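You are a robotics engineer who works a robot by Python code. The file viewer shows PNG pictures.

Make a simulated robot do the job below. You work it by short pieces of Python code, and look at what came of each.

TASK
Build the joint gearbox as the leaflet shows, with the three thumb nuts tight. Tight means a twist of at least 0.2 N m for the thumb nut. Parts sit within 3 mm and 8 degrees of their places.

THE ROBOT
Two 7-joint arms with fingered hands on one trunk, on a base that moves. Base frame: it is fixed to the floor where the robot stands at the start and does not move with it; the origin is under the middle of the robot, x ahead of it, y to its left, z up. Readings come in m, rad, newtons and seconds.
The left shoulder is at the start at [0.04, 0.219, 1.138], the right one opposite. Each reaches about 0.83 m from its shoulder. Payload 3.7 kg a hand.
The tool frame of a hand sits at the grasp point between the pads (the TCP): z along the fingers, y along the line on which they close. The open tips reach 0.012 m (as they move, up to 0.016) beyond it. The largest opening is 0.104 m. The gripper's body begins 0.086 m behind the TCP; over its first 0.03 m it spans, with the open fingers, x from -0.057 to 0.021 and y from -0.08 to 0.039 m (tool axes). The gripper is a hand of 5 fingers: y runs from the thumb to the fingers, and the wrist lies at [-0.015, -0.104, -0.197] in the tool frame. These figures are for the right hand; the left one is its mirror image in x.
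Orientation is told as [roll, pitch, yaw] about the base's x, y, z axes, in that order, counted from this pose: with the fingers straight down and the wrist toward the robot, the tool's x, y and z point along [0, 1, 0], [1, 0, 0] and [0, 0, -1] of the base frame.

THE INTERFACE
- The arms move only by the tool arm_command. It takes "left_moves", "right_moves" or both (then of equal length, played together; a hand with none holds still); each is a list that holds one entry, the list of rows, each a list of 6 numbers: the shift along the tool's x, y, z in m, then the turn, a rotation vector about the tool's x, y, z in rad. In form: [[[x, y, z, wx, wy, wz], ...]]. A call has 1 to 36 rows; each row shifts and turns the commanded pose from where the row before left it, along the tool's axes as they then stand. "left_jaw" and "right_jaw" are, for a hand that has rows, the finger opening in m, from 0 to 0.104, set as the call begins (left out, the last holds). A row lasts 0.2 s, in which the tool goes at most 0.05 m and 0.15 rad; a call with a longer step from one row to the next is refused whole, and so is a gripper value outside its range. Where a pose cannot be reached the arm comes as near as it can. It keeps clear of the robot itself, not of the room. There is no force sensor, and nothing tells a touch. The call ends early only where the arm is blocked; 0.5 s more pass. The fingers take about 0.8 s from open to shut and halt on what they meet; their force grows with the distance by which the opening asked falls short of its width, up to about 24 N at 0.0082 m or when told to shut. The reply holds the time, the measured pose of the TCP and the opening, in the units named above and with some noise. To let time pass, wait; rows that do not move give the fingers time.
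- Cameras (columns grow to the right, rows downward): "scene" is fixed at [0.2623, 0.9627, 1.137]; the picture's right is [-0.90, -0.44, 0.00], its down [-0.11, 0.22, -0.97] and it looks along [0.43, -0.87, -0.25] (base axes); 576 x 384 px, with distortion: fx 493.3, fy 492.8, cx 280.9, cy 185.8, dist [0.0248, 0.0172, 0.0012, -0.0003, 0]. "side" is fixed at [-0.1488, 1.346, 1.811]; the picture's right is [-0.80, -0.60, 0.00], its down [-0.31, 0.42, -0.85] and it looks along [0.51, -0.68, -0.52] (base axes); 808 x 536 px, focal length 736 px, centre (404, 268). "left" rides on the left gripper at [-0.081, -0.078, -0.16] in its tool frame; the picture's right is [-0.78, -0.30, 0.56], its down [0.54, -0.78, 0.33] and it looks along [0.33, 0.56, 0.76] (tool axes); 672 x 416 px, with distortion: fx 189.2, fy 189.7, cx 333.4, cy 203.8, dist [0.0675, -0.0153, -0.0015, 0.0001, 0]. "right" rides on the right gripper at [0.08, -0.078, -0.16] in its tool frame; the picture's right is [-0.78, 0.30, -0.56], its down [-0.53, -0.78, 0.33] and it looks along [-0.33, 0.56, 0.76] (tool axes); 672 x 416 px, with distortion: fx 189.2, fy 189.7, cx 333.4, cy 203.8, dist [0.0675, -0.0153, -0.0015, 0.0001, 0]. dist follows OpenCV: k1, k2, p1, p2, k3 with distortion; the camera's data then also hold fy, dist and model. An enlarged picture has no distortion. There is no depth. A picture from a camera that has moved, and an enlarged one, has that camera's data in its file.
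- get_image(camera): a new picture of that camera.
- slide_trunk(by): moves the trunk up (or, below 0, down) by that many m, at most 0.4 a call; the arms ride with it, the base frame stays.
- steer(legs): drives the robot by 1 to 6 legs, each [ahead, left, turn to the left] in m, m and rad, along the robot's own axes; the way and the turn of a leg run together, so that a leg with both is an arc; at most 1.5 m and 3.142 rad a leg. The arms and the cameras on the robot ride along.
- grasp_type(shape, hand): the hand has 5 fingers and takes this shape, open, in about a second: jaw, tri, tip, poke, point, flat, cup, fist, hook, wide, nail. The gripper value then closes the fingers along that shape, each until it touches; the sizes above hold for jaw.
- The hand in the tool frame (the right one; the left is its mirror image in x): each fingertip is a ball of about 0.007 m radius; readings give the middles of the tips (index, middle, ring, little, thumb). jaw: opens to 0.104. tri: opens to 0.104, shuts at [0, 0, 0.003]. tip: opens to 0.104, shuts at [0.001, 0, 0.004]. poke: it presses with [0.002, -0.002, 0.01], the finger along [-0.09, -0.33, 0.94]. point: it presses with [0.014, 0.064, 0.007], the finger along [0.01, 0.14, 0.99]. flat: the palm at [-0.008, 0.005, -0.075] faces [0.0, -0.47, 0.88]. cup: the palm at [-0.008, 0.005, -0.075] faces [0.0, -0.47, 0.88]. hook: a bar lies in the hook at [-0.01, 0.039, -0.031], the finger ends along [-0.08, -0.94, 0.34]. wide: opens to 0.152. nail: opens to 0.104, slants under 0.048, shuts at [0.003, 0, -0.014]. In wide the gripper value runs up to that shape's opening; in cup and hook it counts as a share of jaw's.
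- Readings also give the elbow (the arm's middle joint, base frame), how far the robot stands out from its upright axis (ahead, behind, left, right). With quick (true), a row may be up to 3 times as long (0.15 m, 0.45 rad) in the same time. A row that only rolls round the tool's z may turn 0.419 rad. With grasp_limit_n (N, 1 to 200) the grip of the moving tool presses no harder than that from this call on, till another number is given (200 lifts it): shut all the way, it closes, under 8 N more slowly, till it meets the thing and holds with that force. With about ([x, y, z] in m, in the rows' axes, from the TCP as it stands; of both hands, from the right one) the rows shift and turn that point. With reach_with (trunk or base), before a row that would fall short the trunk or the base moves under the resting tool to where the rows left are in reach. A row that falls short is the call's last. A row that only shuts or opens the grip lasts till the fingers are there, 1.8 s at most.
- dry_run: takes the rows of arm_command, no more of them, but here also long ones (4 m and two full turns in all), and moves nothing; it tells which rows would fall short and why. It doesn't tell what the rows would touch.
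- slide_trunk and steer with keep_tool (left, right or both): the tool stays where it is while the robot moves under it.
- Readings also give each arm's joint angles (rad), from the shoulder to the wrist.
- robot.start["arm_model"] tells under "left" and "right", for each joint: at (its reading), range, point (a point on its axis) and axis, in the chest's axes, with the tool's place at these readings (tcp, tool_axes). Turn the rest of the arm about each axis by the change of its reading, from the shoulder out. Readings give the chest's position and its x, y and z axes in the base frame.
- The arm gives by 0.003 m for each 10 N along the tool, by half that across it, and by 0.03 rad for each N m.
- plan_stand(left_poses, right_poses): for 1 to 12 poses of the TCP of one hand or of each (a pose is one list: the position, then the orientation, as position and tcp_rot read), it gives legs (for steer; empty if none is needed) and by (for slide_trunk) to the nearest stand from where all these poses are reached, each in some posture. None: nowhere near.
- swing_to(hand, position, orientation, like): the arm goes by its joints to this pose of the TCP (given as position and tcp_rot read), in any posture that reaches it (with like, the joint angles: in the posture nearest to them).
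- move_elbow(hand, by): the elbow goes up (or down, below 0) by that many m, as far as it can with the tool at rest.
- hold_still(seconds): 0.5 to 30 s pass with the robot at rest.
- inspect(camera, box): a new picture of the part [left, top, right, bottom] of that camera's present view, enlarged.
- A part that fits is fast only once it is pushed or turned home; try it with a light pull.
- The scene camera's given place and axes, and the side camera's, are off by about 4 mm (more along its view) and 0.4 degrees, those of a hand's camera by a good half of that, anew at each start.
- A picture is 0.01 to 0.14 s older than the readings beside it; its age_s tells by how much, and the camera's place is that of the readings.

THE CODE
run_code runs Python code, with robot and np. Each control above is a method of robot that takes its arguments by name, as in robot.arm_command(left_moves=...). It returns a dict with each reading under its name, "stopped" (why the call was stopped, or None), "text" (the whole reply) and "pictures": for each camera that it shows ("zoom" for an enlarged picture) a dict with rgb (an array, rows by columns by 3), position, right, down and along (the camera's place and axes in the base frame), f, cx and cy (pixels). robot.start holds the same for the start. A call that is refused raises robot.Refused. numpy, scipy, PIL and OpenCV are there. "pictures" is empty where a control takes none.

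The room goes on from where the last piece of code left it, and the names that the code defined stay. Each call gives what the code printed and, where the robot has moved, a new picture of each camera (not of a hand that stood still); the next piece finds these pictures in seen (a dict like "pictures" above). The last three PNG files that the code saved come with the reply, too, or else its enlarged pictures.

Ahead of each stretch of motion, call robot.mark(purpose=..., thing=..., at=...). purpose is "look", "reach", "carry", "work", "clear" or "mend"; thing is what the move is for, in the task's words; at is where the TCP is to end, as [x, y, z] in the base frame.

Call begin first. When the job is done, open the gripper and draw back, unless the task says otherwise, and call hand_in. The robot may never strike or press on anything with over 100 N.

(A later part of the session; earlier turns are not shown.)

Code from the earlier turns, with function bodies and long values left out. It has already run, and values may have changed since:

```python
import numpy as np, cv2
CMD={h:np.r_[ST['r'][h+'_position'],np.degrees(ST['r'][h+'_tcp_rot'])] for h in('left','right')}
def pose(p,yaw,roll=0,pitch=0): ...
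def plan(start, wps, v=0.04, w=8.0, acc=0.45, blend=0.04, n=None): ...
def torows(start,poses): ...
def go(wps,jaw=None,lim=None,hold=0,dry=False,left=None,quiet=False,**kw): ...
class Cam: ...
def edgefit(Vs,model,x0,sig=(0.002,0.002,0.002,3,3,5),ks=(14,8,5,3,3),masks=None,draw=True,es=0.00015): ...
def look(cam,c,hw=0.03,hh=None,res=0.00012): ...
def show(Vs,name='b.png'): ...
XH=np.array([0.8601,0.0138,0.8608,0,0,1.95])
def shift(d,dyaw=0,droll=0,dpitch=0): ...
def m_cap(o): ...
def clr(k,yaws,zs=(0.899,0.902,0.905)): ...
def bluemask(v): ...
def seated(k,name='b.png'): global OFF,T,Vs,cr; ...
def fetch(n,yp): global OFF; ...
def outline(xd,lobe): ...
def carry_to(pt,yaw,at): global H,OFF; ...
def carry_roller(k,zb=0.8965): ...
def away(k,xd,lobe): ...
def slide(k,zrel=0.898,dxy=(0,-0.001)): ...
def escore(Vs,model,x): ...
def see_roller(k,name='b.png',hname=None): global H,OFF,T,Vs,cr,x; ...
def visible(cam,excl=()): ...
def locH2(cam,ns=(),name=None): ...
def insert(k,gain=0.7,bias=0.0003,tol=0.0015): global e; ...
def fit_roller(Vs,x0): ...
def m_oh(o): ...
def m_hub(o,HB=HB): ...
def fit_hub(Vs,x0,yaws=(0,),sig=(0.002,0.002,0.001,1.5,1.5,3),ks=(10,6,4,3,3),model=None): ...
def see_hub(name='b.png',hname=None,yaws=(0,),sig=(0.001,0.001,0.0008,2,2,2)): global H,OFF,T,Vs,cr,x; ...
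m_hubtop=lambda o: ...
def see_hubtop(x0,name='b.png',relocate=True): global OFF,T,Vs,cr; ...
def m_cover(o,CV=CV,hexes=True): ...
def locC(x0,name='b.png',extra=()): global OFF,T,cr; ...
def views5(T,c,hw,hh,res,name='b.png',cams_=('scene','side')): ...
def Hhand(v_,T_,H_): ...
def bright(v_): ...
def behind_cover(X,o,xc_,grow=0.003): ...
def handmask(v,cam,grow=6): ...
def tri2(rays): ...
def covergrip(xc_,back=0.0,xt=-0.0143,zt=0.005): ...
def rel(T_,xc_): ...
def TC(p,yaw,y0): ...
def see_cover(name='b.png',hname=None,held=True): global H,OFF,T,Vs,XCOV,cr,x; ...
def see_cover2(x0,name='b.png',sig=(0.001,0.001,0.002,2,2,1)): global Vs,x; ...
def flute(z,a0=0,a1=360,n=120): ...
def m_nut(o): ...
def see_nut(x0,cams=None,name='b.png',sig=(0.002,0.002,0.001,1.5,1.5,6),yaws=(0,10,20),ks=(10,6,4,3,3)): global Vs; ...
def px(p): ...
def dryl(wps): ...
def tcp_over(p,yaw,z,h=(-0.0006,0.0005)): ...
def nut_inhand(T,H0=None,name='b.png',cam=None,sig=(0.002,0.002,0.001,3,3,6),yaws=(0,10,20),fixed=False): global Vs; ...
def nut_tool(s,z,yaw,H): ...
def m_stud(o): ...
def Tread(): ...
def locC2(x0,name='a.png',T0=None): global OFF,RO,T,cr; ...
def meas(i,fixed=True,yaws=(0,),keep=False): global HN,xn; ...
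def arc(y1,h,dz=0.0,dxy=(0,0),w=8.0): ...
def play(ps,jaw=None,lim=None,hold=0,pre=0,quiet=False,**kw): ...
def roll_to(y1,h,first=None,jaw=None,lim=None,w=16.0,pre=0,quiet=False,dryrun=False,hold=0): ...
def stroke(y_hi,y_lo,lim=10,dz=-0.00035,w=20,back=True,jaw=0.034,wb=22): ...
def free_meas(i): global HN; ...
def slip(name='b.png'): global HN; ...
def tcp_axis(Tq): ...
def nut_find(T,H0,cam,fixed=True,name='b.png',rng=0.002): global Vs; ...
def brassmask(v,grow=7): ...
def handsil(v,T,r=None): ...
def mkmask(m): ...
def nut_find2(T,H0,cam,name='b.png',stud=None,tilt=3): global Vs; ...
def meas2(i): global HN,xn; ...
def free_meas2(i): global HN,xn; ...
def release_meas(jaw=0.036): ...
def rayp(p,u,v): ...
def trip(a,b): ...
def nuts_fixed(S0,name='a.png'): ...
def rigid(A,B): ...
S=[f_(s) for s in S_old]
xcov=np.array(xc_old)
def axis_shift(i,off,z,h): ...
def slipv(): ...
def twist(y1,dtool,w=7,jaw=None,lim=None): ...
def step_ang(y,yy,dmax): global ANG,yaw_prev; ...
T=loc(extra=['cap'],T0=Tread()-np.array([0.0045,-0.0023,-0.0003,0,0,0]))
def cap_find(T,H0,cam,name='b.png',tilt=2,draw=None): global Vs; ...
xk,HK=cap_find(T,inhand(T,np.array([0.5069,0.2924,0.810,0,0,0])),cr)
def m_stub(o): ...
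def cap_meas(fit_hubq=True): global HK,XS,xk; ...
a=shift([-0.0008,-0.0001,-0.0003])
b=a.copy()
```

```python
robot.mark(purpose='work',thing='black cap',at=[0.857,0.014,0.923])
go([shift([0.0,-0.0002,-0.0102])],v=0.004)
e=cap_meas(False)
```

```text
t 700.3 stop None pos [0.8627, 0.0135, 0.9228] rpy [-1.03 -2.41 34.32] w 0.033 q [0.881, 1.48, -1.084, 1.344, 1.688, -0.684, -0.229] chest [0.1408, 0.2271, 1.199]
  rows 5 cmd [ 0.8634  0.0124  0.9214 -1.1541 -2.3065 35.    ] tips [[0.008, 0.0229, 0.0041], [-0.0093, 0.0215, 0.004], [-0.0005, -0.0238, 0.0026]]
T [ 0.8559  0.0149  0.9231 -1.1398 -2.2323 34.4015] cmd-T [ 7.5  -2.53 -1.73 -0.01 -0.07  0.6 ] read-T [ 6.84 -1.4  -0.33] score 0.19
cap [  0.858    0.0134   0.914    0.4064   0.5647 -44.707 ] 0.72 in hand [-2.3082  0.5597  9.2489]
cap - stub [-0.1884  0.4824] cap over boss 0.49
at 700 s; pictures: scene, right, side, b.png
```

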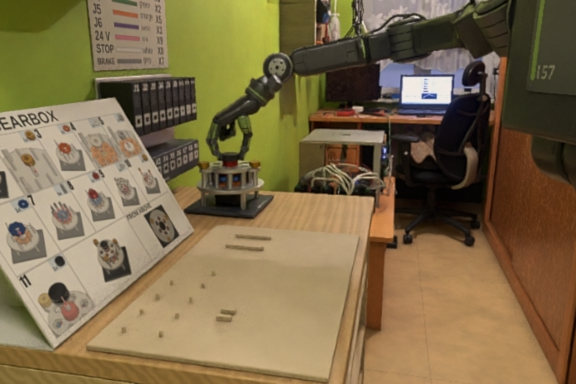

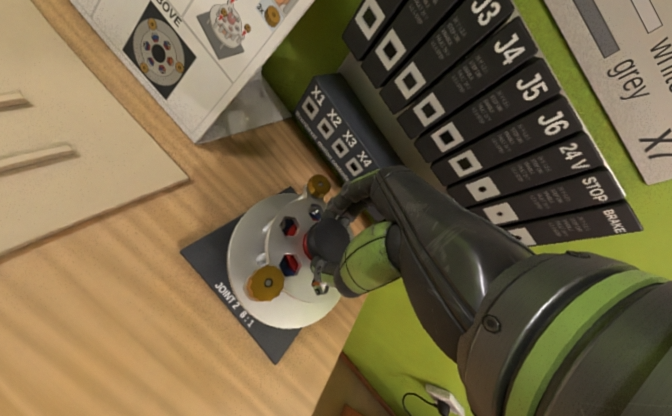

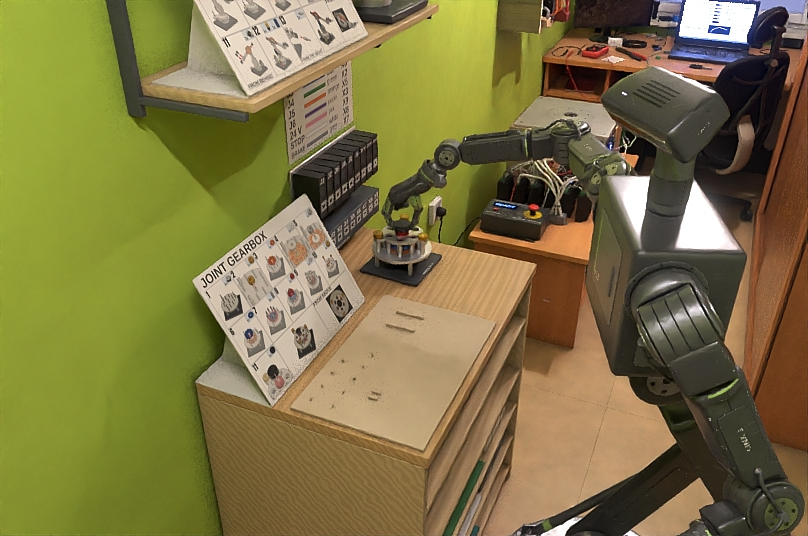

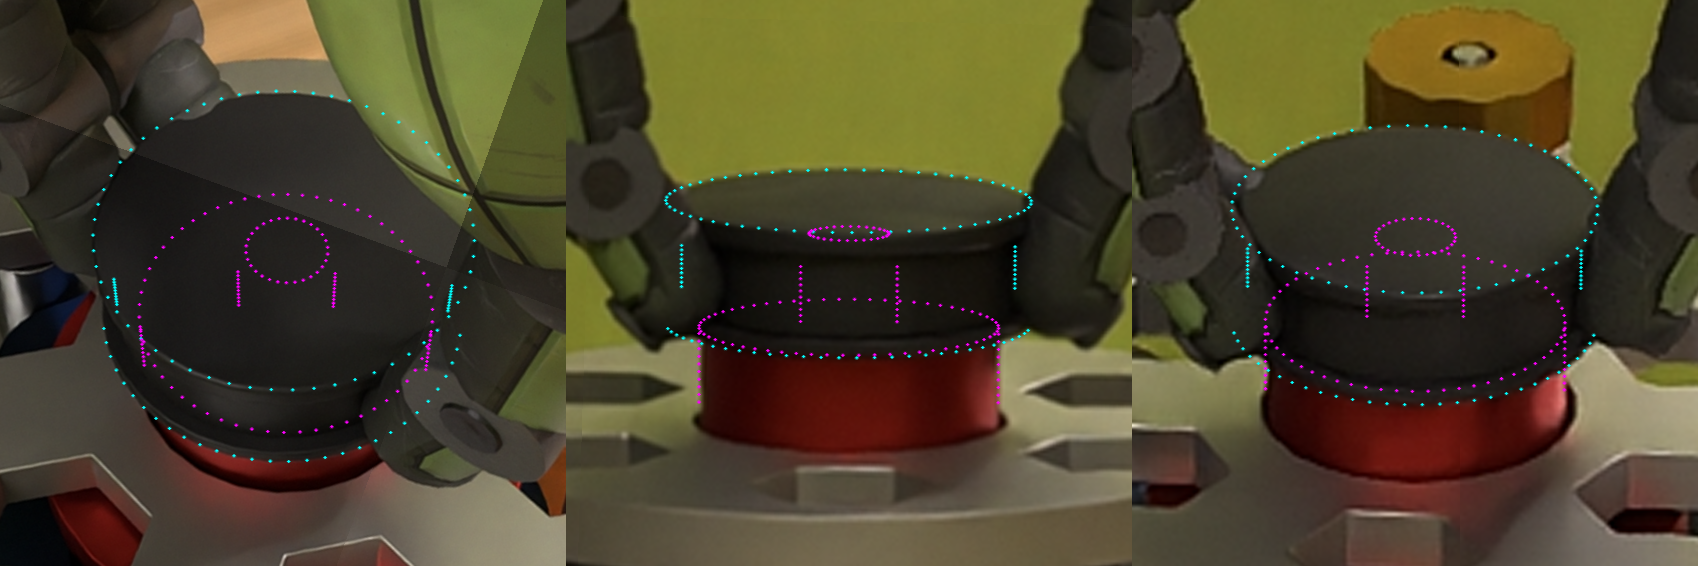

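```python
go([shift([0.0,0.0,-0.0048])],v=0.003)
e=cap_meas(False)
```

```text
t 701.3 stop None pos [0.862, 0.0123, 0.9217] rpy [-1.15 -2.58 34.32] w 0.033 q [0.88, 1.477, -1.084, 1.339, 1.686, -0.679, -0.229] chest [0.1391, 0.2288, 1.1984]
  rows 4 cmd [ 0.8634  0.0124  0.9166 -1.1541 -2.3065 35.    ] tips [[0.008, 0.0229, 0.0041], [-0.0093, 0.0215, 0.004], [-0.0005, -0.0238, 0.0026]]
T [ 0.8566  0.0149  0.9226 -1.2267 -2.345  34.2465] cmd-T [ 6.76 -2.56 -6.    0.07  0.04  0.75] read-T [ 5.4  -2.63 -0.9 ] score 0.18
cap [  0.8584   0.0133   0.9138   0.0634   0.5451 -44.8646] 0.71 in hand [-2.1716  0.2467  8.8262]
cap - stub [0.2143 0.4416] cap over boss 0.37
at 701 s; pictures: scene, side, b.png
```

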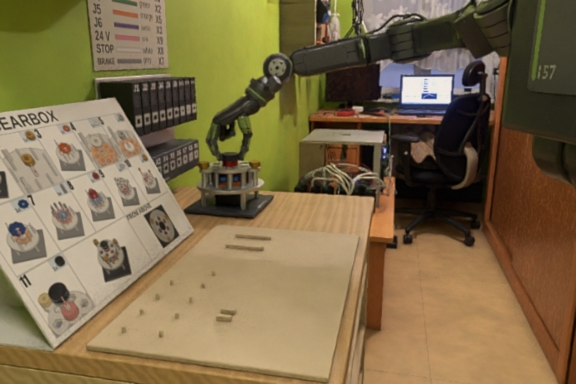

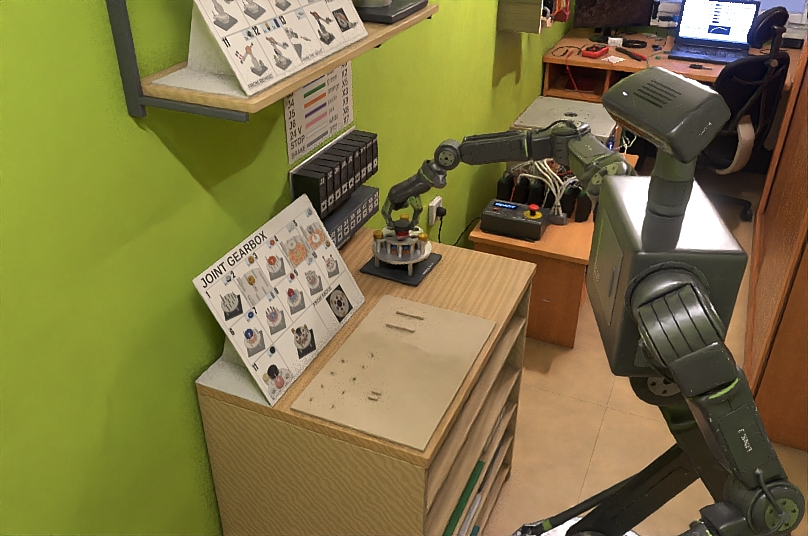

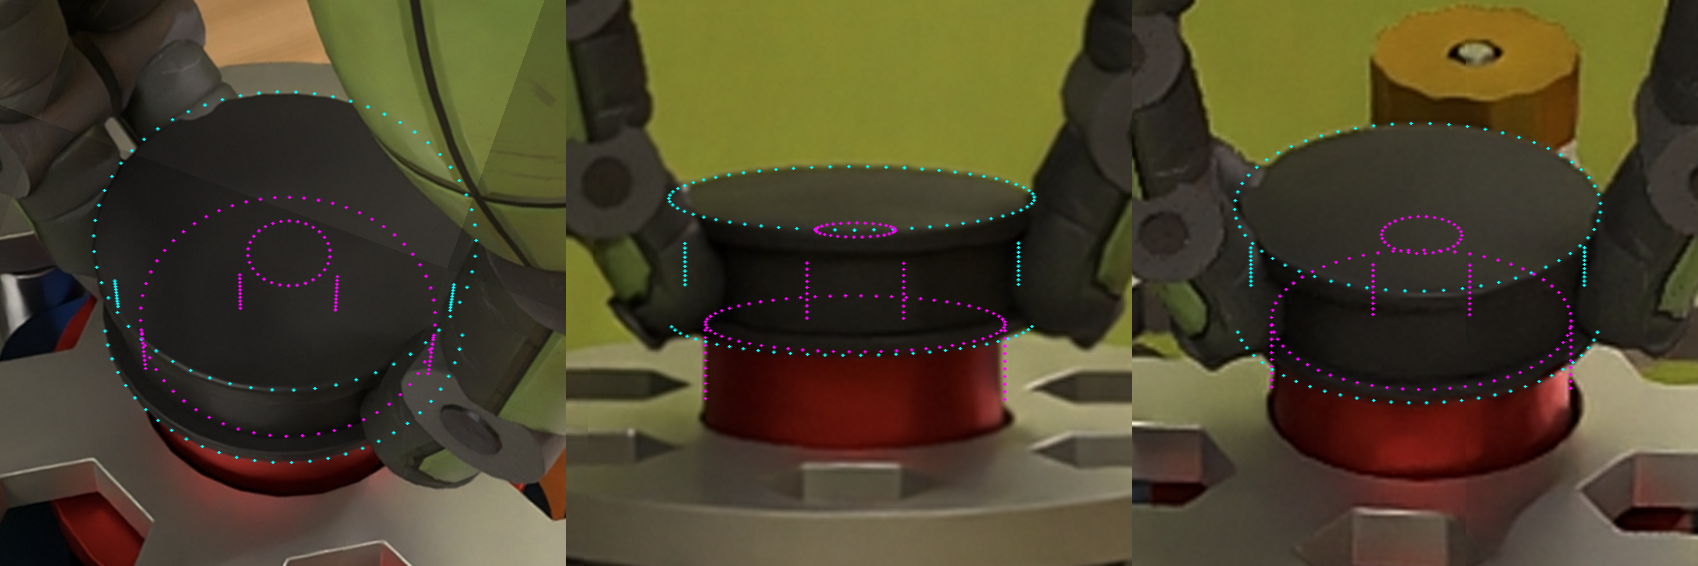

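```python
go([shift([0.0,0.0,0.0082])],v=0.004)
e=cap_meas(False)
print('hand z',T[2],'cap z',xk[2])
```

```text
t 702.4 stop None pos [0.8612, 0.0133, 0.923] rpy [-0.97 -2.29 34.49] w 0.0321 q [0.881, 1.482, -1.08, 1.347, 1.684, -0.691, -0.225] chest [0.1413, 0.2266, 1.198]
  rows 4 cmd [ 0.8634  0.0124  0.9248 -1.1541 -2.3065 35.    ] tips [[0.008, 0.0229, 0.0041], [-0.0093, 0.0215, 0.004], [-0.0005, -0.0238, 0.0026]]
T [ 0.8557  0.0145  0.9238 -1.1362 -2.1722 34.4032] cmd-T [ 7.65 -2.09  1.04 -0.02 -0.13  0.6 ] read-T [ 5.48 -1.16 -0.76] score 0.18
cap [  0.8578   0.0127   0.9142   0.6602   0.1718 -44.7059] 0.72 in hand [-2.4433  0.4107  9.6648]
cap - stub [-0.372 -0.156] cap over boss 0.71
hand z 0.9237637937742892 cap z 0.9141717706680591
at 702 s; pictures: scene, side, b.png
```

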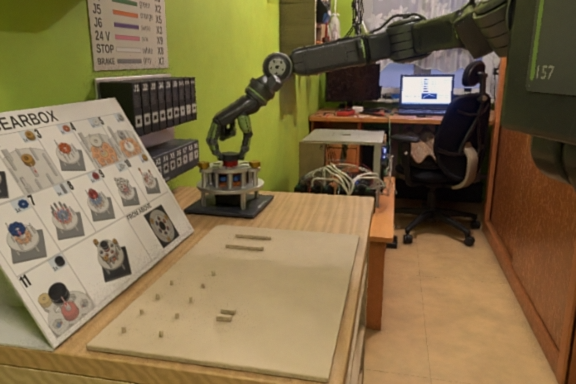

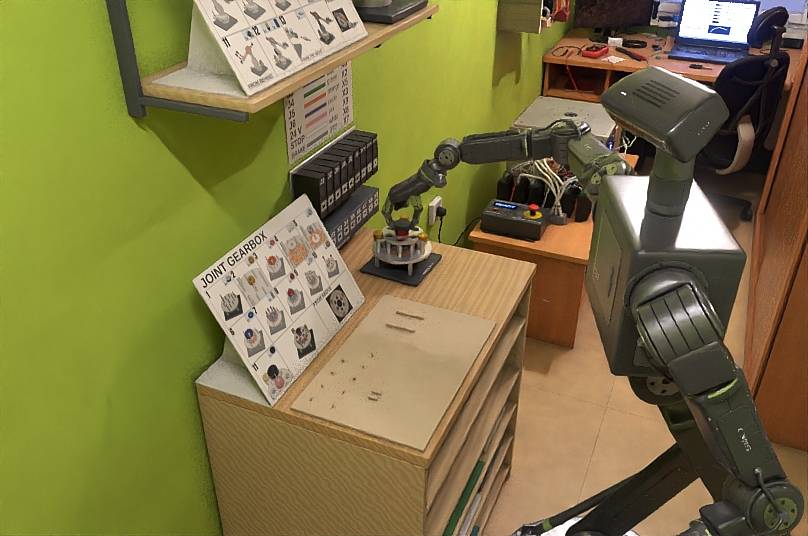

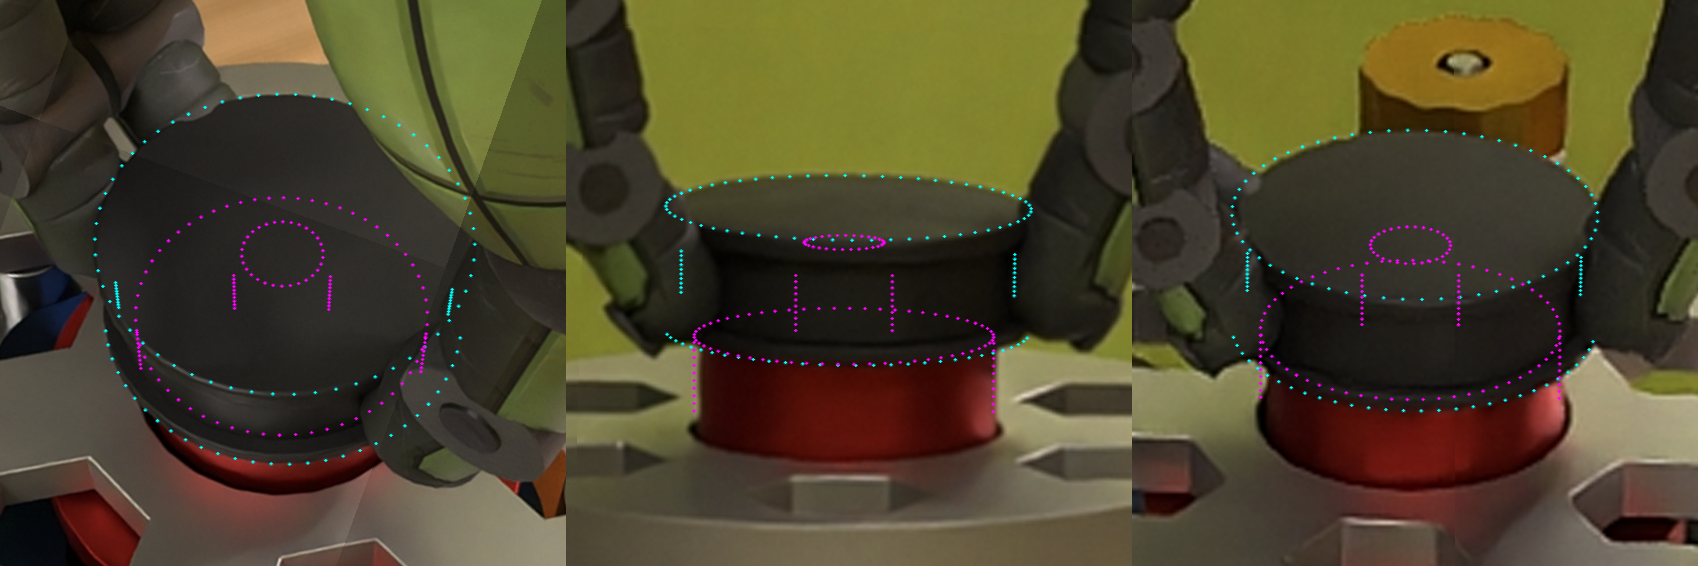

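```python
go([shift([0.0,0.0,0.002])],v=0.003)
e=cap_meas(False)
print('hand z',T[2],'cap z',xk[2])
```

```text
t 703.2 stop None pos [0.8617, 0.0119, 0.9244] rpy [-0.97 -2.29 34.49] w 0.0324 q [0.885, 1.484, -1.077, 1.349, 1.682, -0.695, -0.223] chest [0.1417, 0.2265, 1.198]
  rows 3 cmd [ 0.8634  0.0124  0.9268 -1.1541 -2.3065 35.    ] tips [[0.008, 0.0229, 0.0041], [-0.0093, 0.0215, 0.004], [-0.0005, -0.0238, 0.0026]]
T [ 0.8562  0.0144  0.9252 -1.1406 -2.1651 34.4504] cmd-T [ 7.17 -2.04  1.56 -0.01 -0.14  0.55] read-T [ 5.51 -2.5  -0.84] score 0.19
cap [  0.8583   0.0126   0.9158   0.4742   0.261  -44.6589] 0.7 in hand [-2.4446  0.3779  9.5345]
cap - stub [ 0.0727 -0.2329] cap over boss 2.31
hand z 0.9252391540388354 cap z 0.9157762028908902
at 703 s; pictures: scene, side, b.png
```

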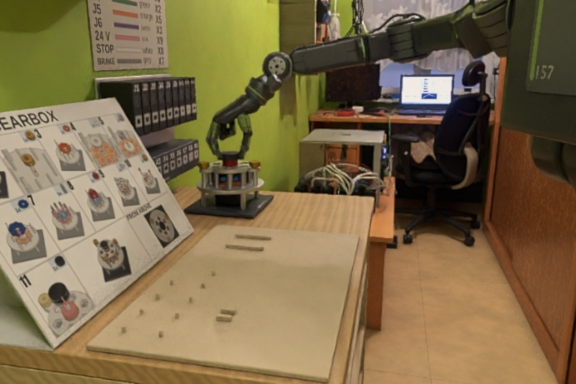

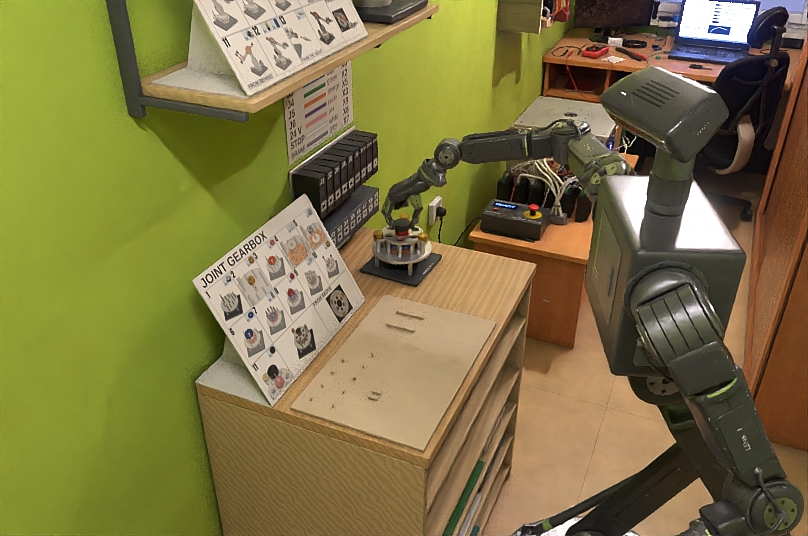

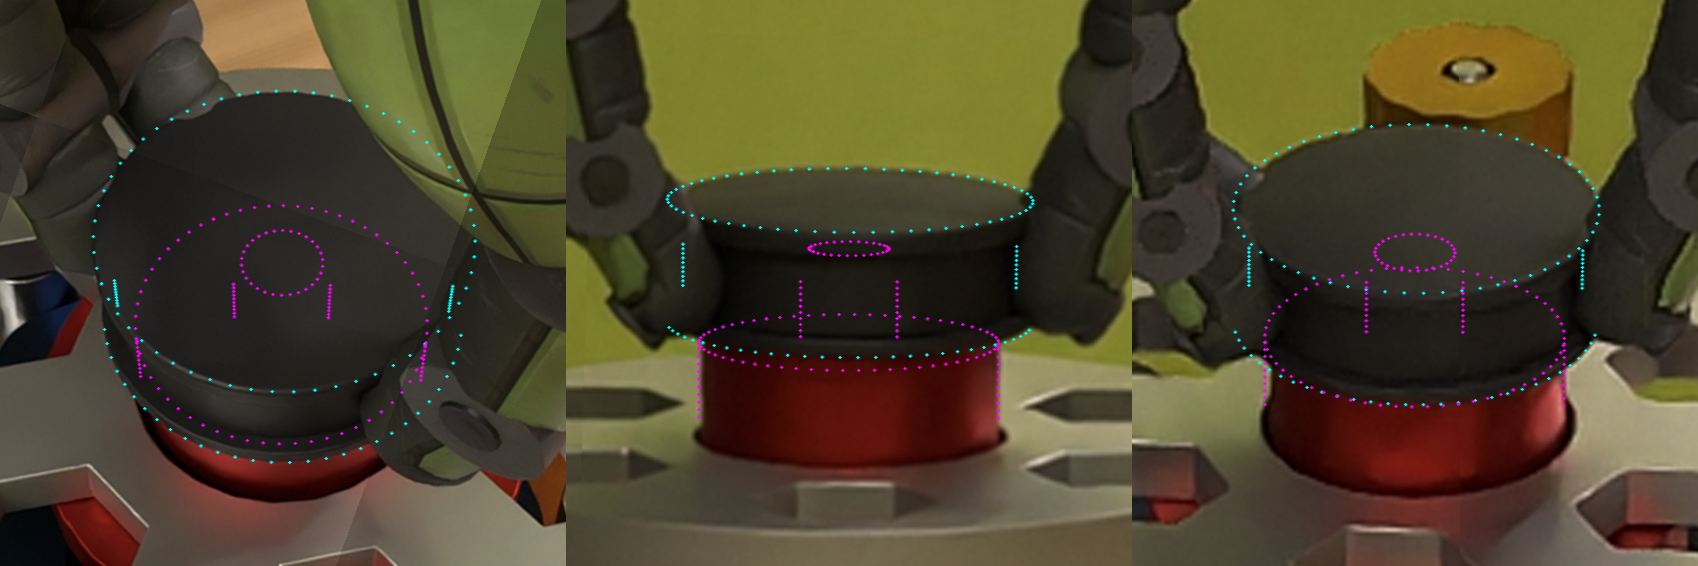

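```python
go([shift([0.0002,0.0003,-0.0058])],v=0.003)
e=cap_meas(False)
```

```text
t 704.4 stop None pos [0.8632, 0.0117, 0.9221] rpy [-1.09 -2.35 34.43] w 0.0322 q [0.878, 1.478, -1.079, 1.342, 1.688, -0.686, -0.23] chest [0.1408, 0.2268, 1.1981]
  rows 4 cmd [ 0.8636  0.0127  0.921  -1.1541 -2.3065 35.    ] tips [[0.0085, 0.0231, 0.0039], [-0.0093, 0.0215, 0.004], [-0.0005, -0.0238, 0.0026]]
T [ 0.8565  0.0145  0.9232 -1.1254 -2.257  34.3789] cmd-T [ 7.06 -1.81 -2.19 -0.03 -0.05  0.62] read-T [ 6.69 -2.78 -1.09] score 0.18
cap [  0.8585   0.0128   0.9139   0.4081   0.4306 -44.7294] 0.72 in hand [-2.3098  0.396   9.3486]
cap - stub [ 0.3309 -0.0299] cap over boss 0.45
at 704 s; pictures: scene, side, b.png
```

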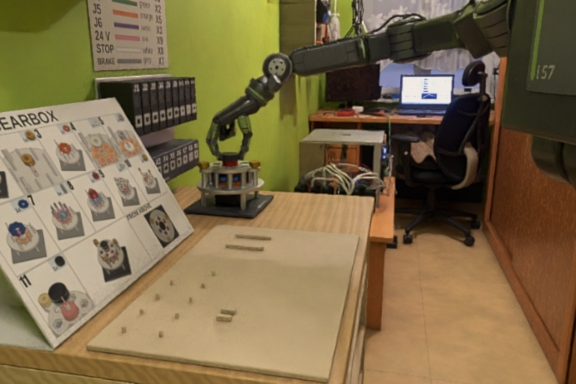

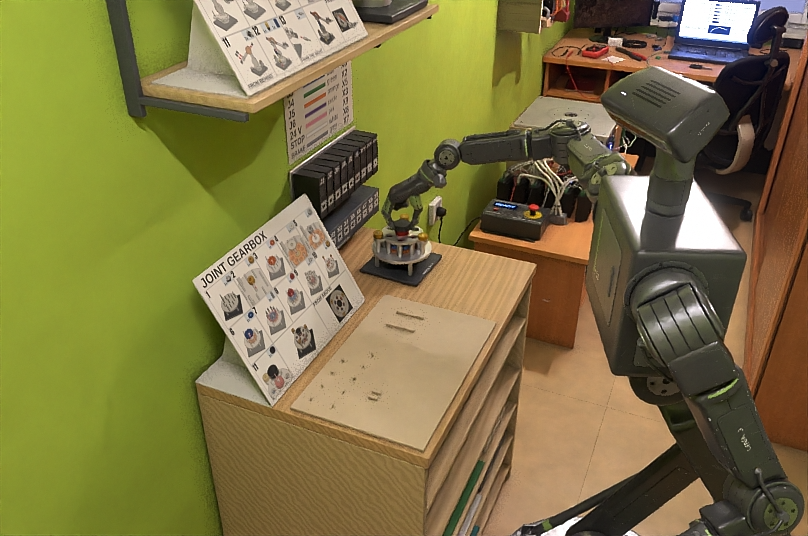

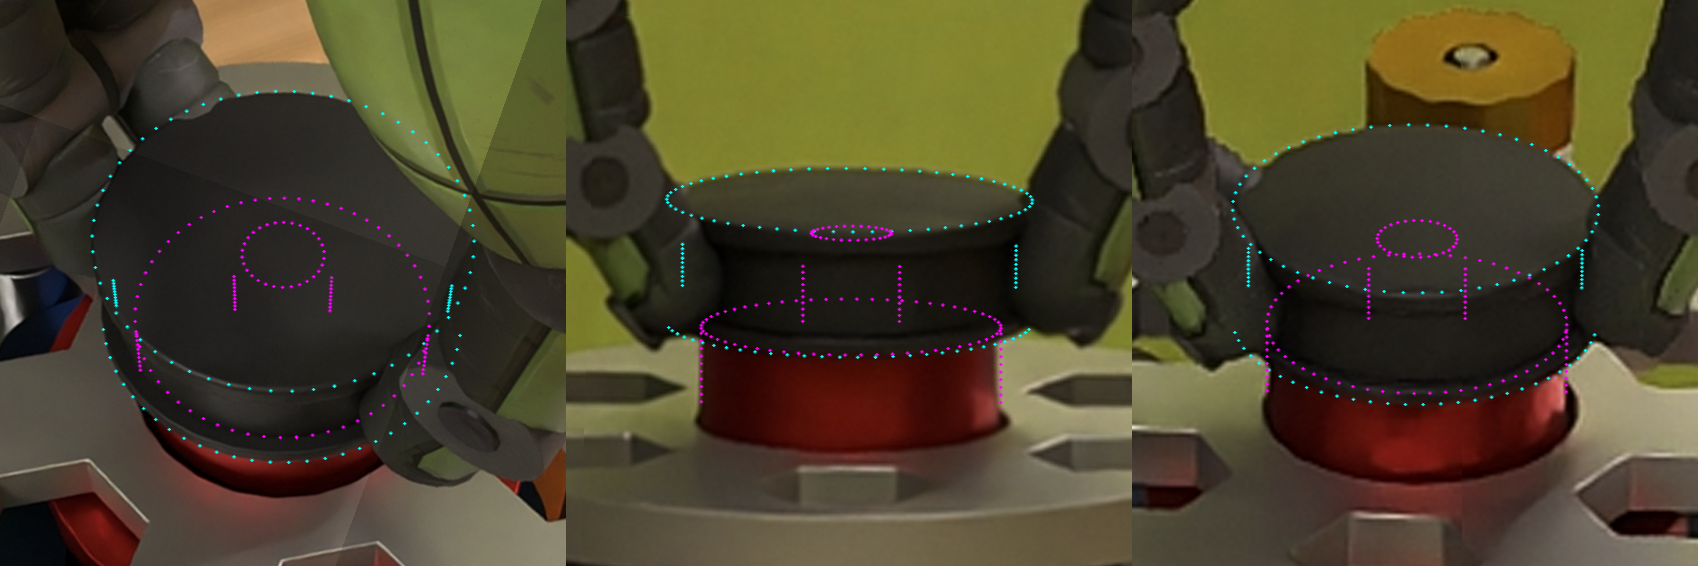

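```python
robot.mark(purpose='clear',thing='black cap',at=[0.70,0.0,1.02])
a=shift([0,0,0.002]); b=a.copy(); b[2]=0.985; c=pose([0.70,0.0,1.02],35)
ps=plan(CMD['right'],[b,c],blend=0.04)
print(robot.dry_run(right_moves=[torows(CMD['right'],ps)])['text'].split('\n')[0])
play(ps,pre=1,jaw=0.058)
NF=nuts_fixed(S,'c.png')
cs,cd=Cam('scene'),Cam('side')
Vs=[look(c_,np.array([0.8582,0.0129,0.921]),0.032,0.024,res=0.0001) for c_ in (cs,cd)]
print('cap',edgefit(Vs,m_cap,[0.8585,0.0128,0.9139,0,0,0],sig=(0.002,0.002,0.001,2,2,0.01),ks=(12,6,3,3))); show(Vs,'b.png')
show([look(c_,XH[:3]+[0,0,0.012],0.11,0.085,res=0.00024) for c_ in (cs,cd)],'a.png')
```

```text
every row is in reach
t 708.0 stop None pos [0.6983, 0.0011, 1.0186] rpy [-0.11 -0.23 34.15] w 0.0583 q [0.983, 2.032, -1.152, 2.053, 1.682, -0.703, 0.091] chest [0.1399, 0.2268, 1.2017]
  rows 9 cmd [ 0.7   0.    1.02  0.    0.   35.  ] tips [[0.0085, 0.0358, 0.0041], [-0.0091, 0.0367, 0.0037], [-0.0008, -0.0376, 0.0027]]
[ 0.8904  0.0709  0.9019 -0.3354 -0.103  21.5112] 0.67 [ 0.0116 -0.0294]
[ 0.7926  0.0124  0.9019 -0.2281 -0.196  11.9392] 0.63 [0.029  0.0198]
[ 0.8921 -0.043   0.902  -0.357  -0.1722 13.7492] 0.29 [-0.059  -0.1117]
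cap [ 0.8587  0.0126  0.9137  0.3615 -0.2508 -0.    ]
at 708 s; pictures: scene, right, side, c.png, b.png, a.png
```

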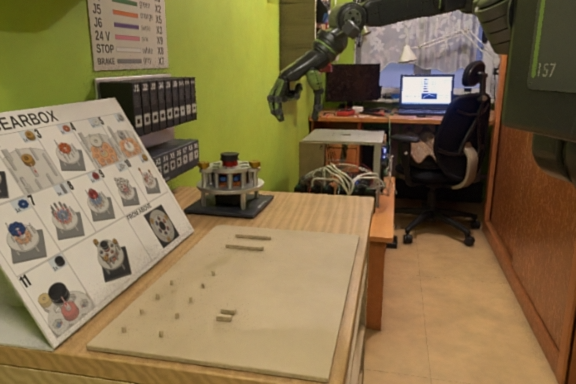

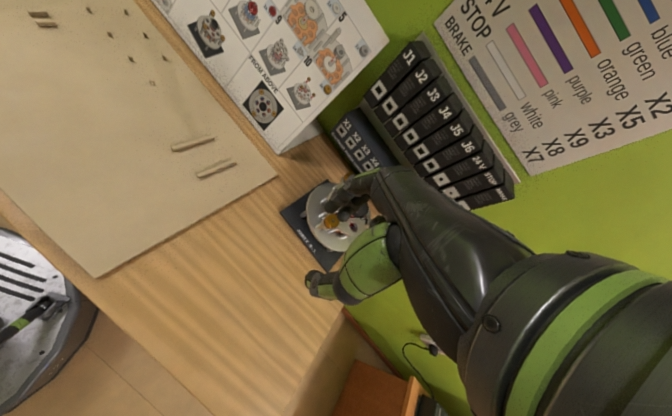

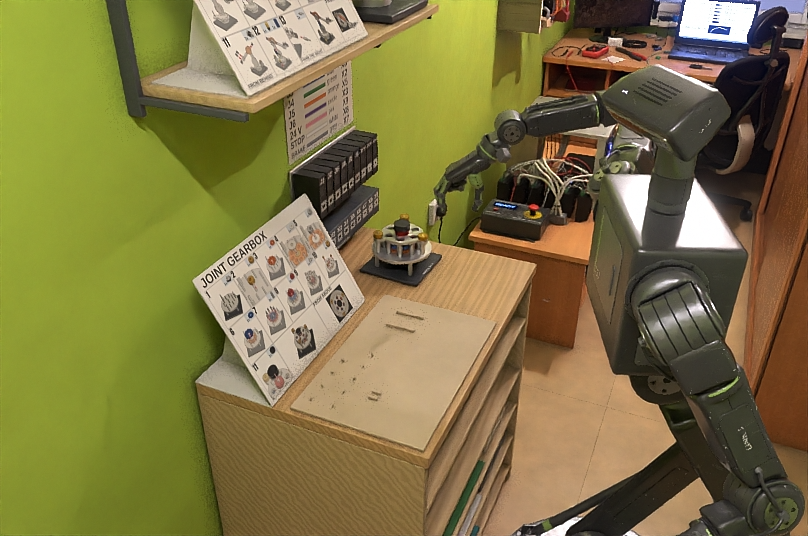

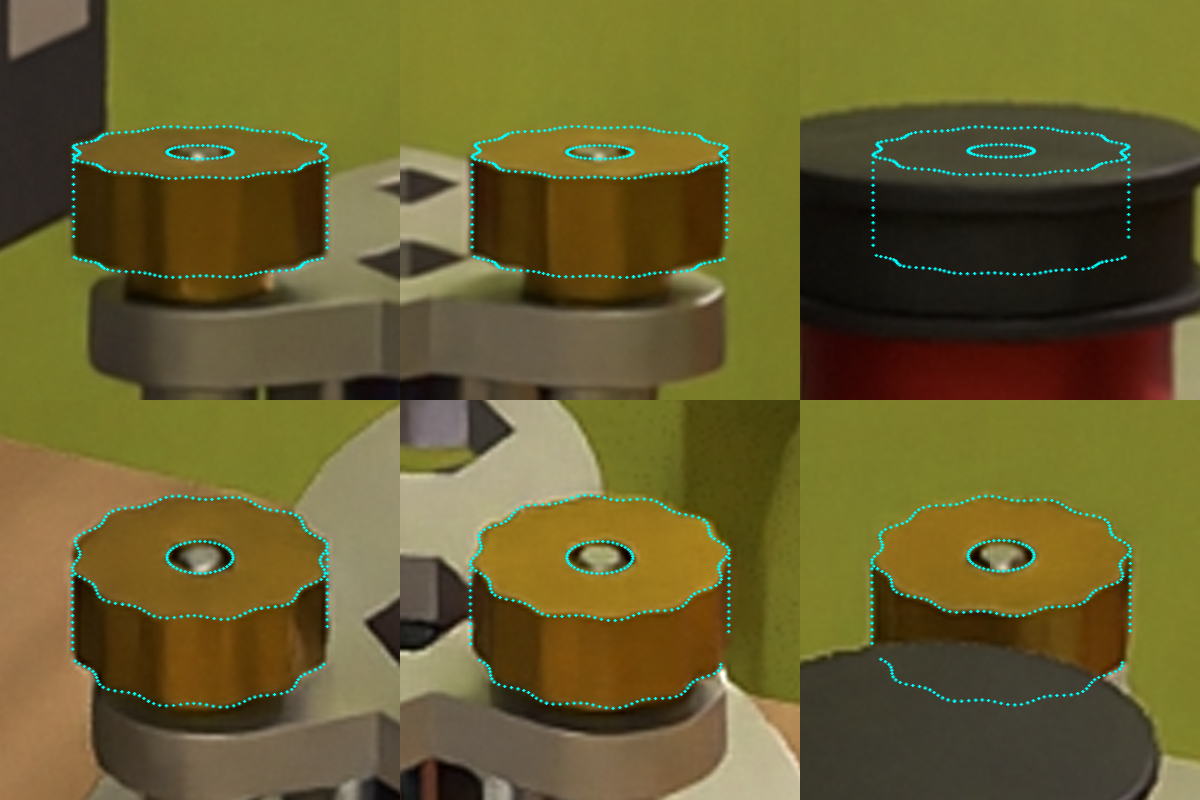

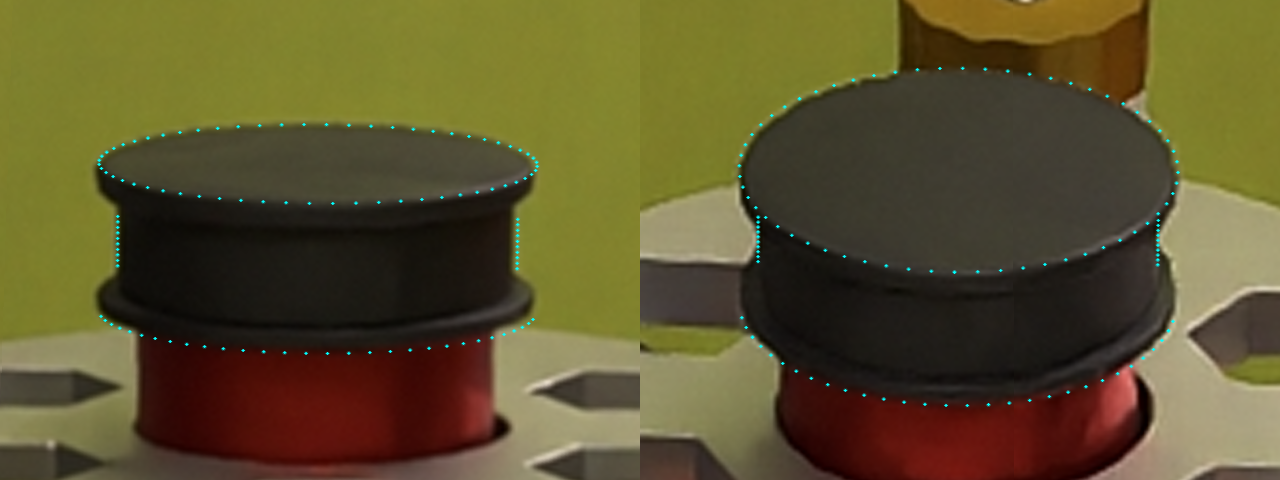

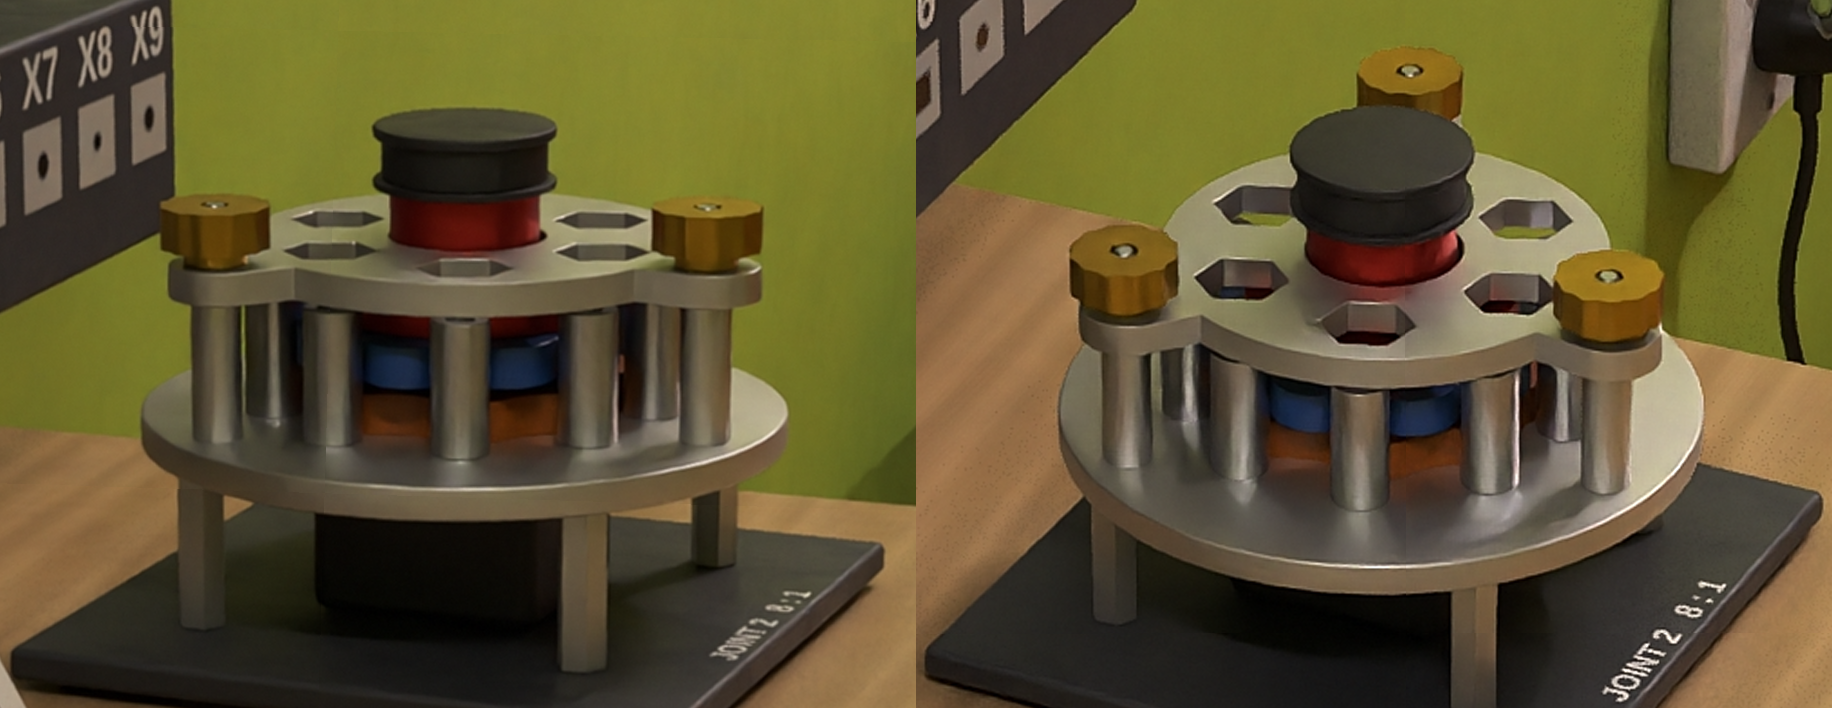

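```python
from PIL import Image
r1 = robot.get_image(camera="scene")
r2 = robot.get_image(camera="side")
r3 = robot.get_image(camera="right")
Image.fromarray(r1["pictures"]["scene"]["rgb"]).save("final_scene.png")
Image.fromarray(r2["pictures"]["side"]["rgb"]).save("final_side.png")
Image.fromarray(r3["pictures"]["right"]["rgb"]).save("final_right.png")
print(r3["text"][:1500])
```

```text
taken
at 708 s; pictures: final_scene.png, final_side.png, final_right.png
```

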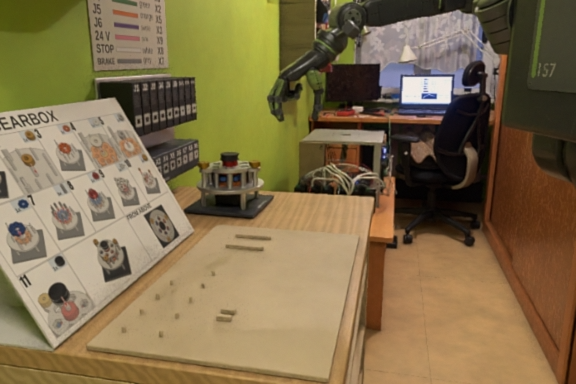

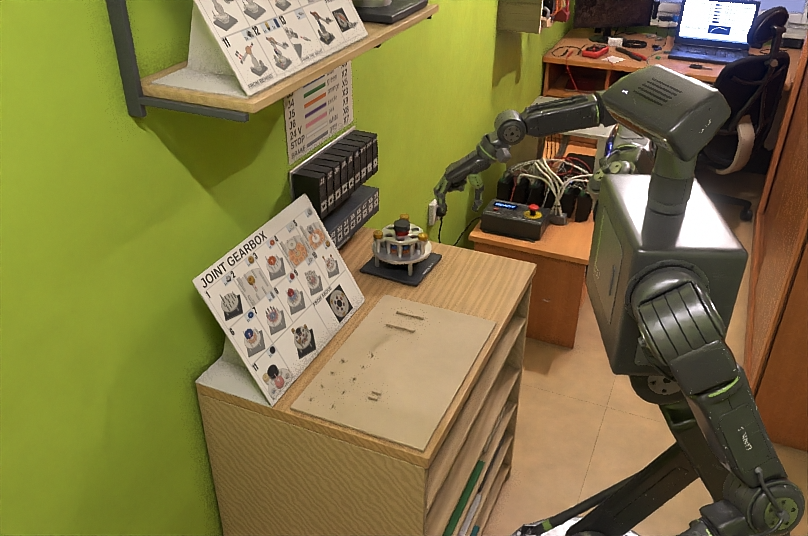

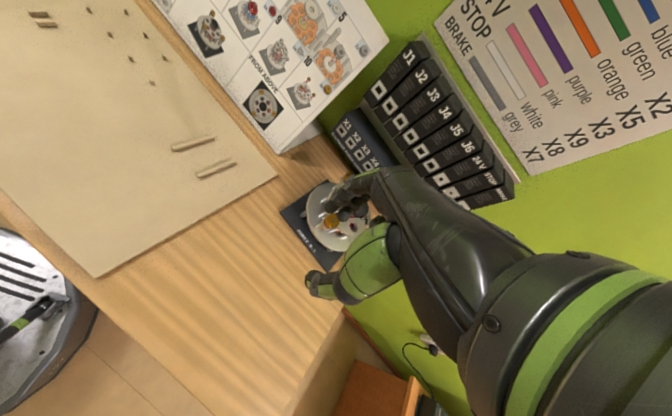

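Request:
hand_in()

```text
Handed in.
```

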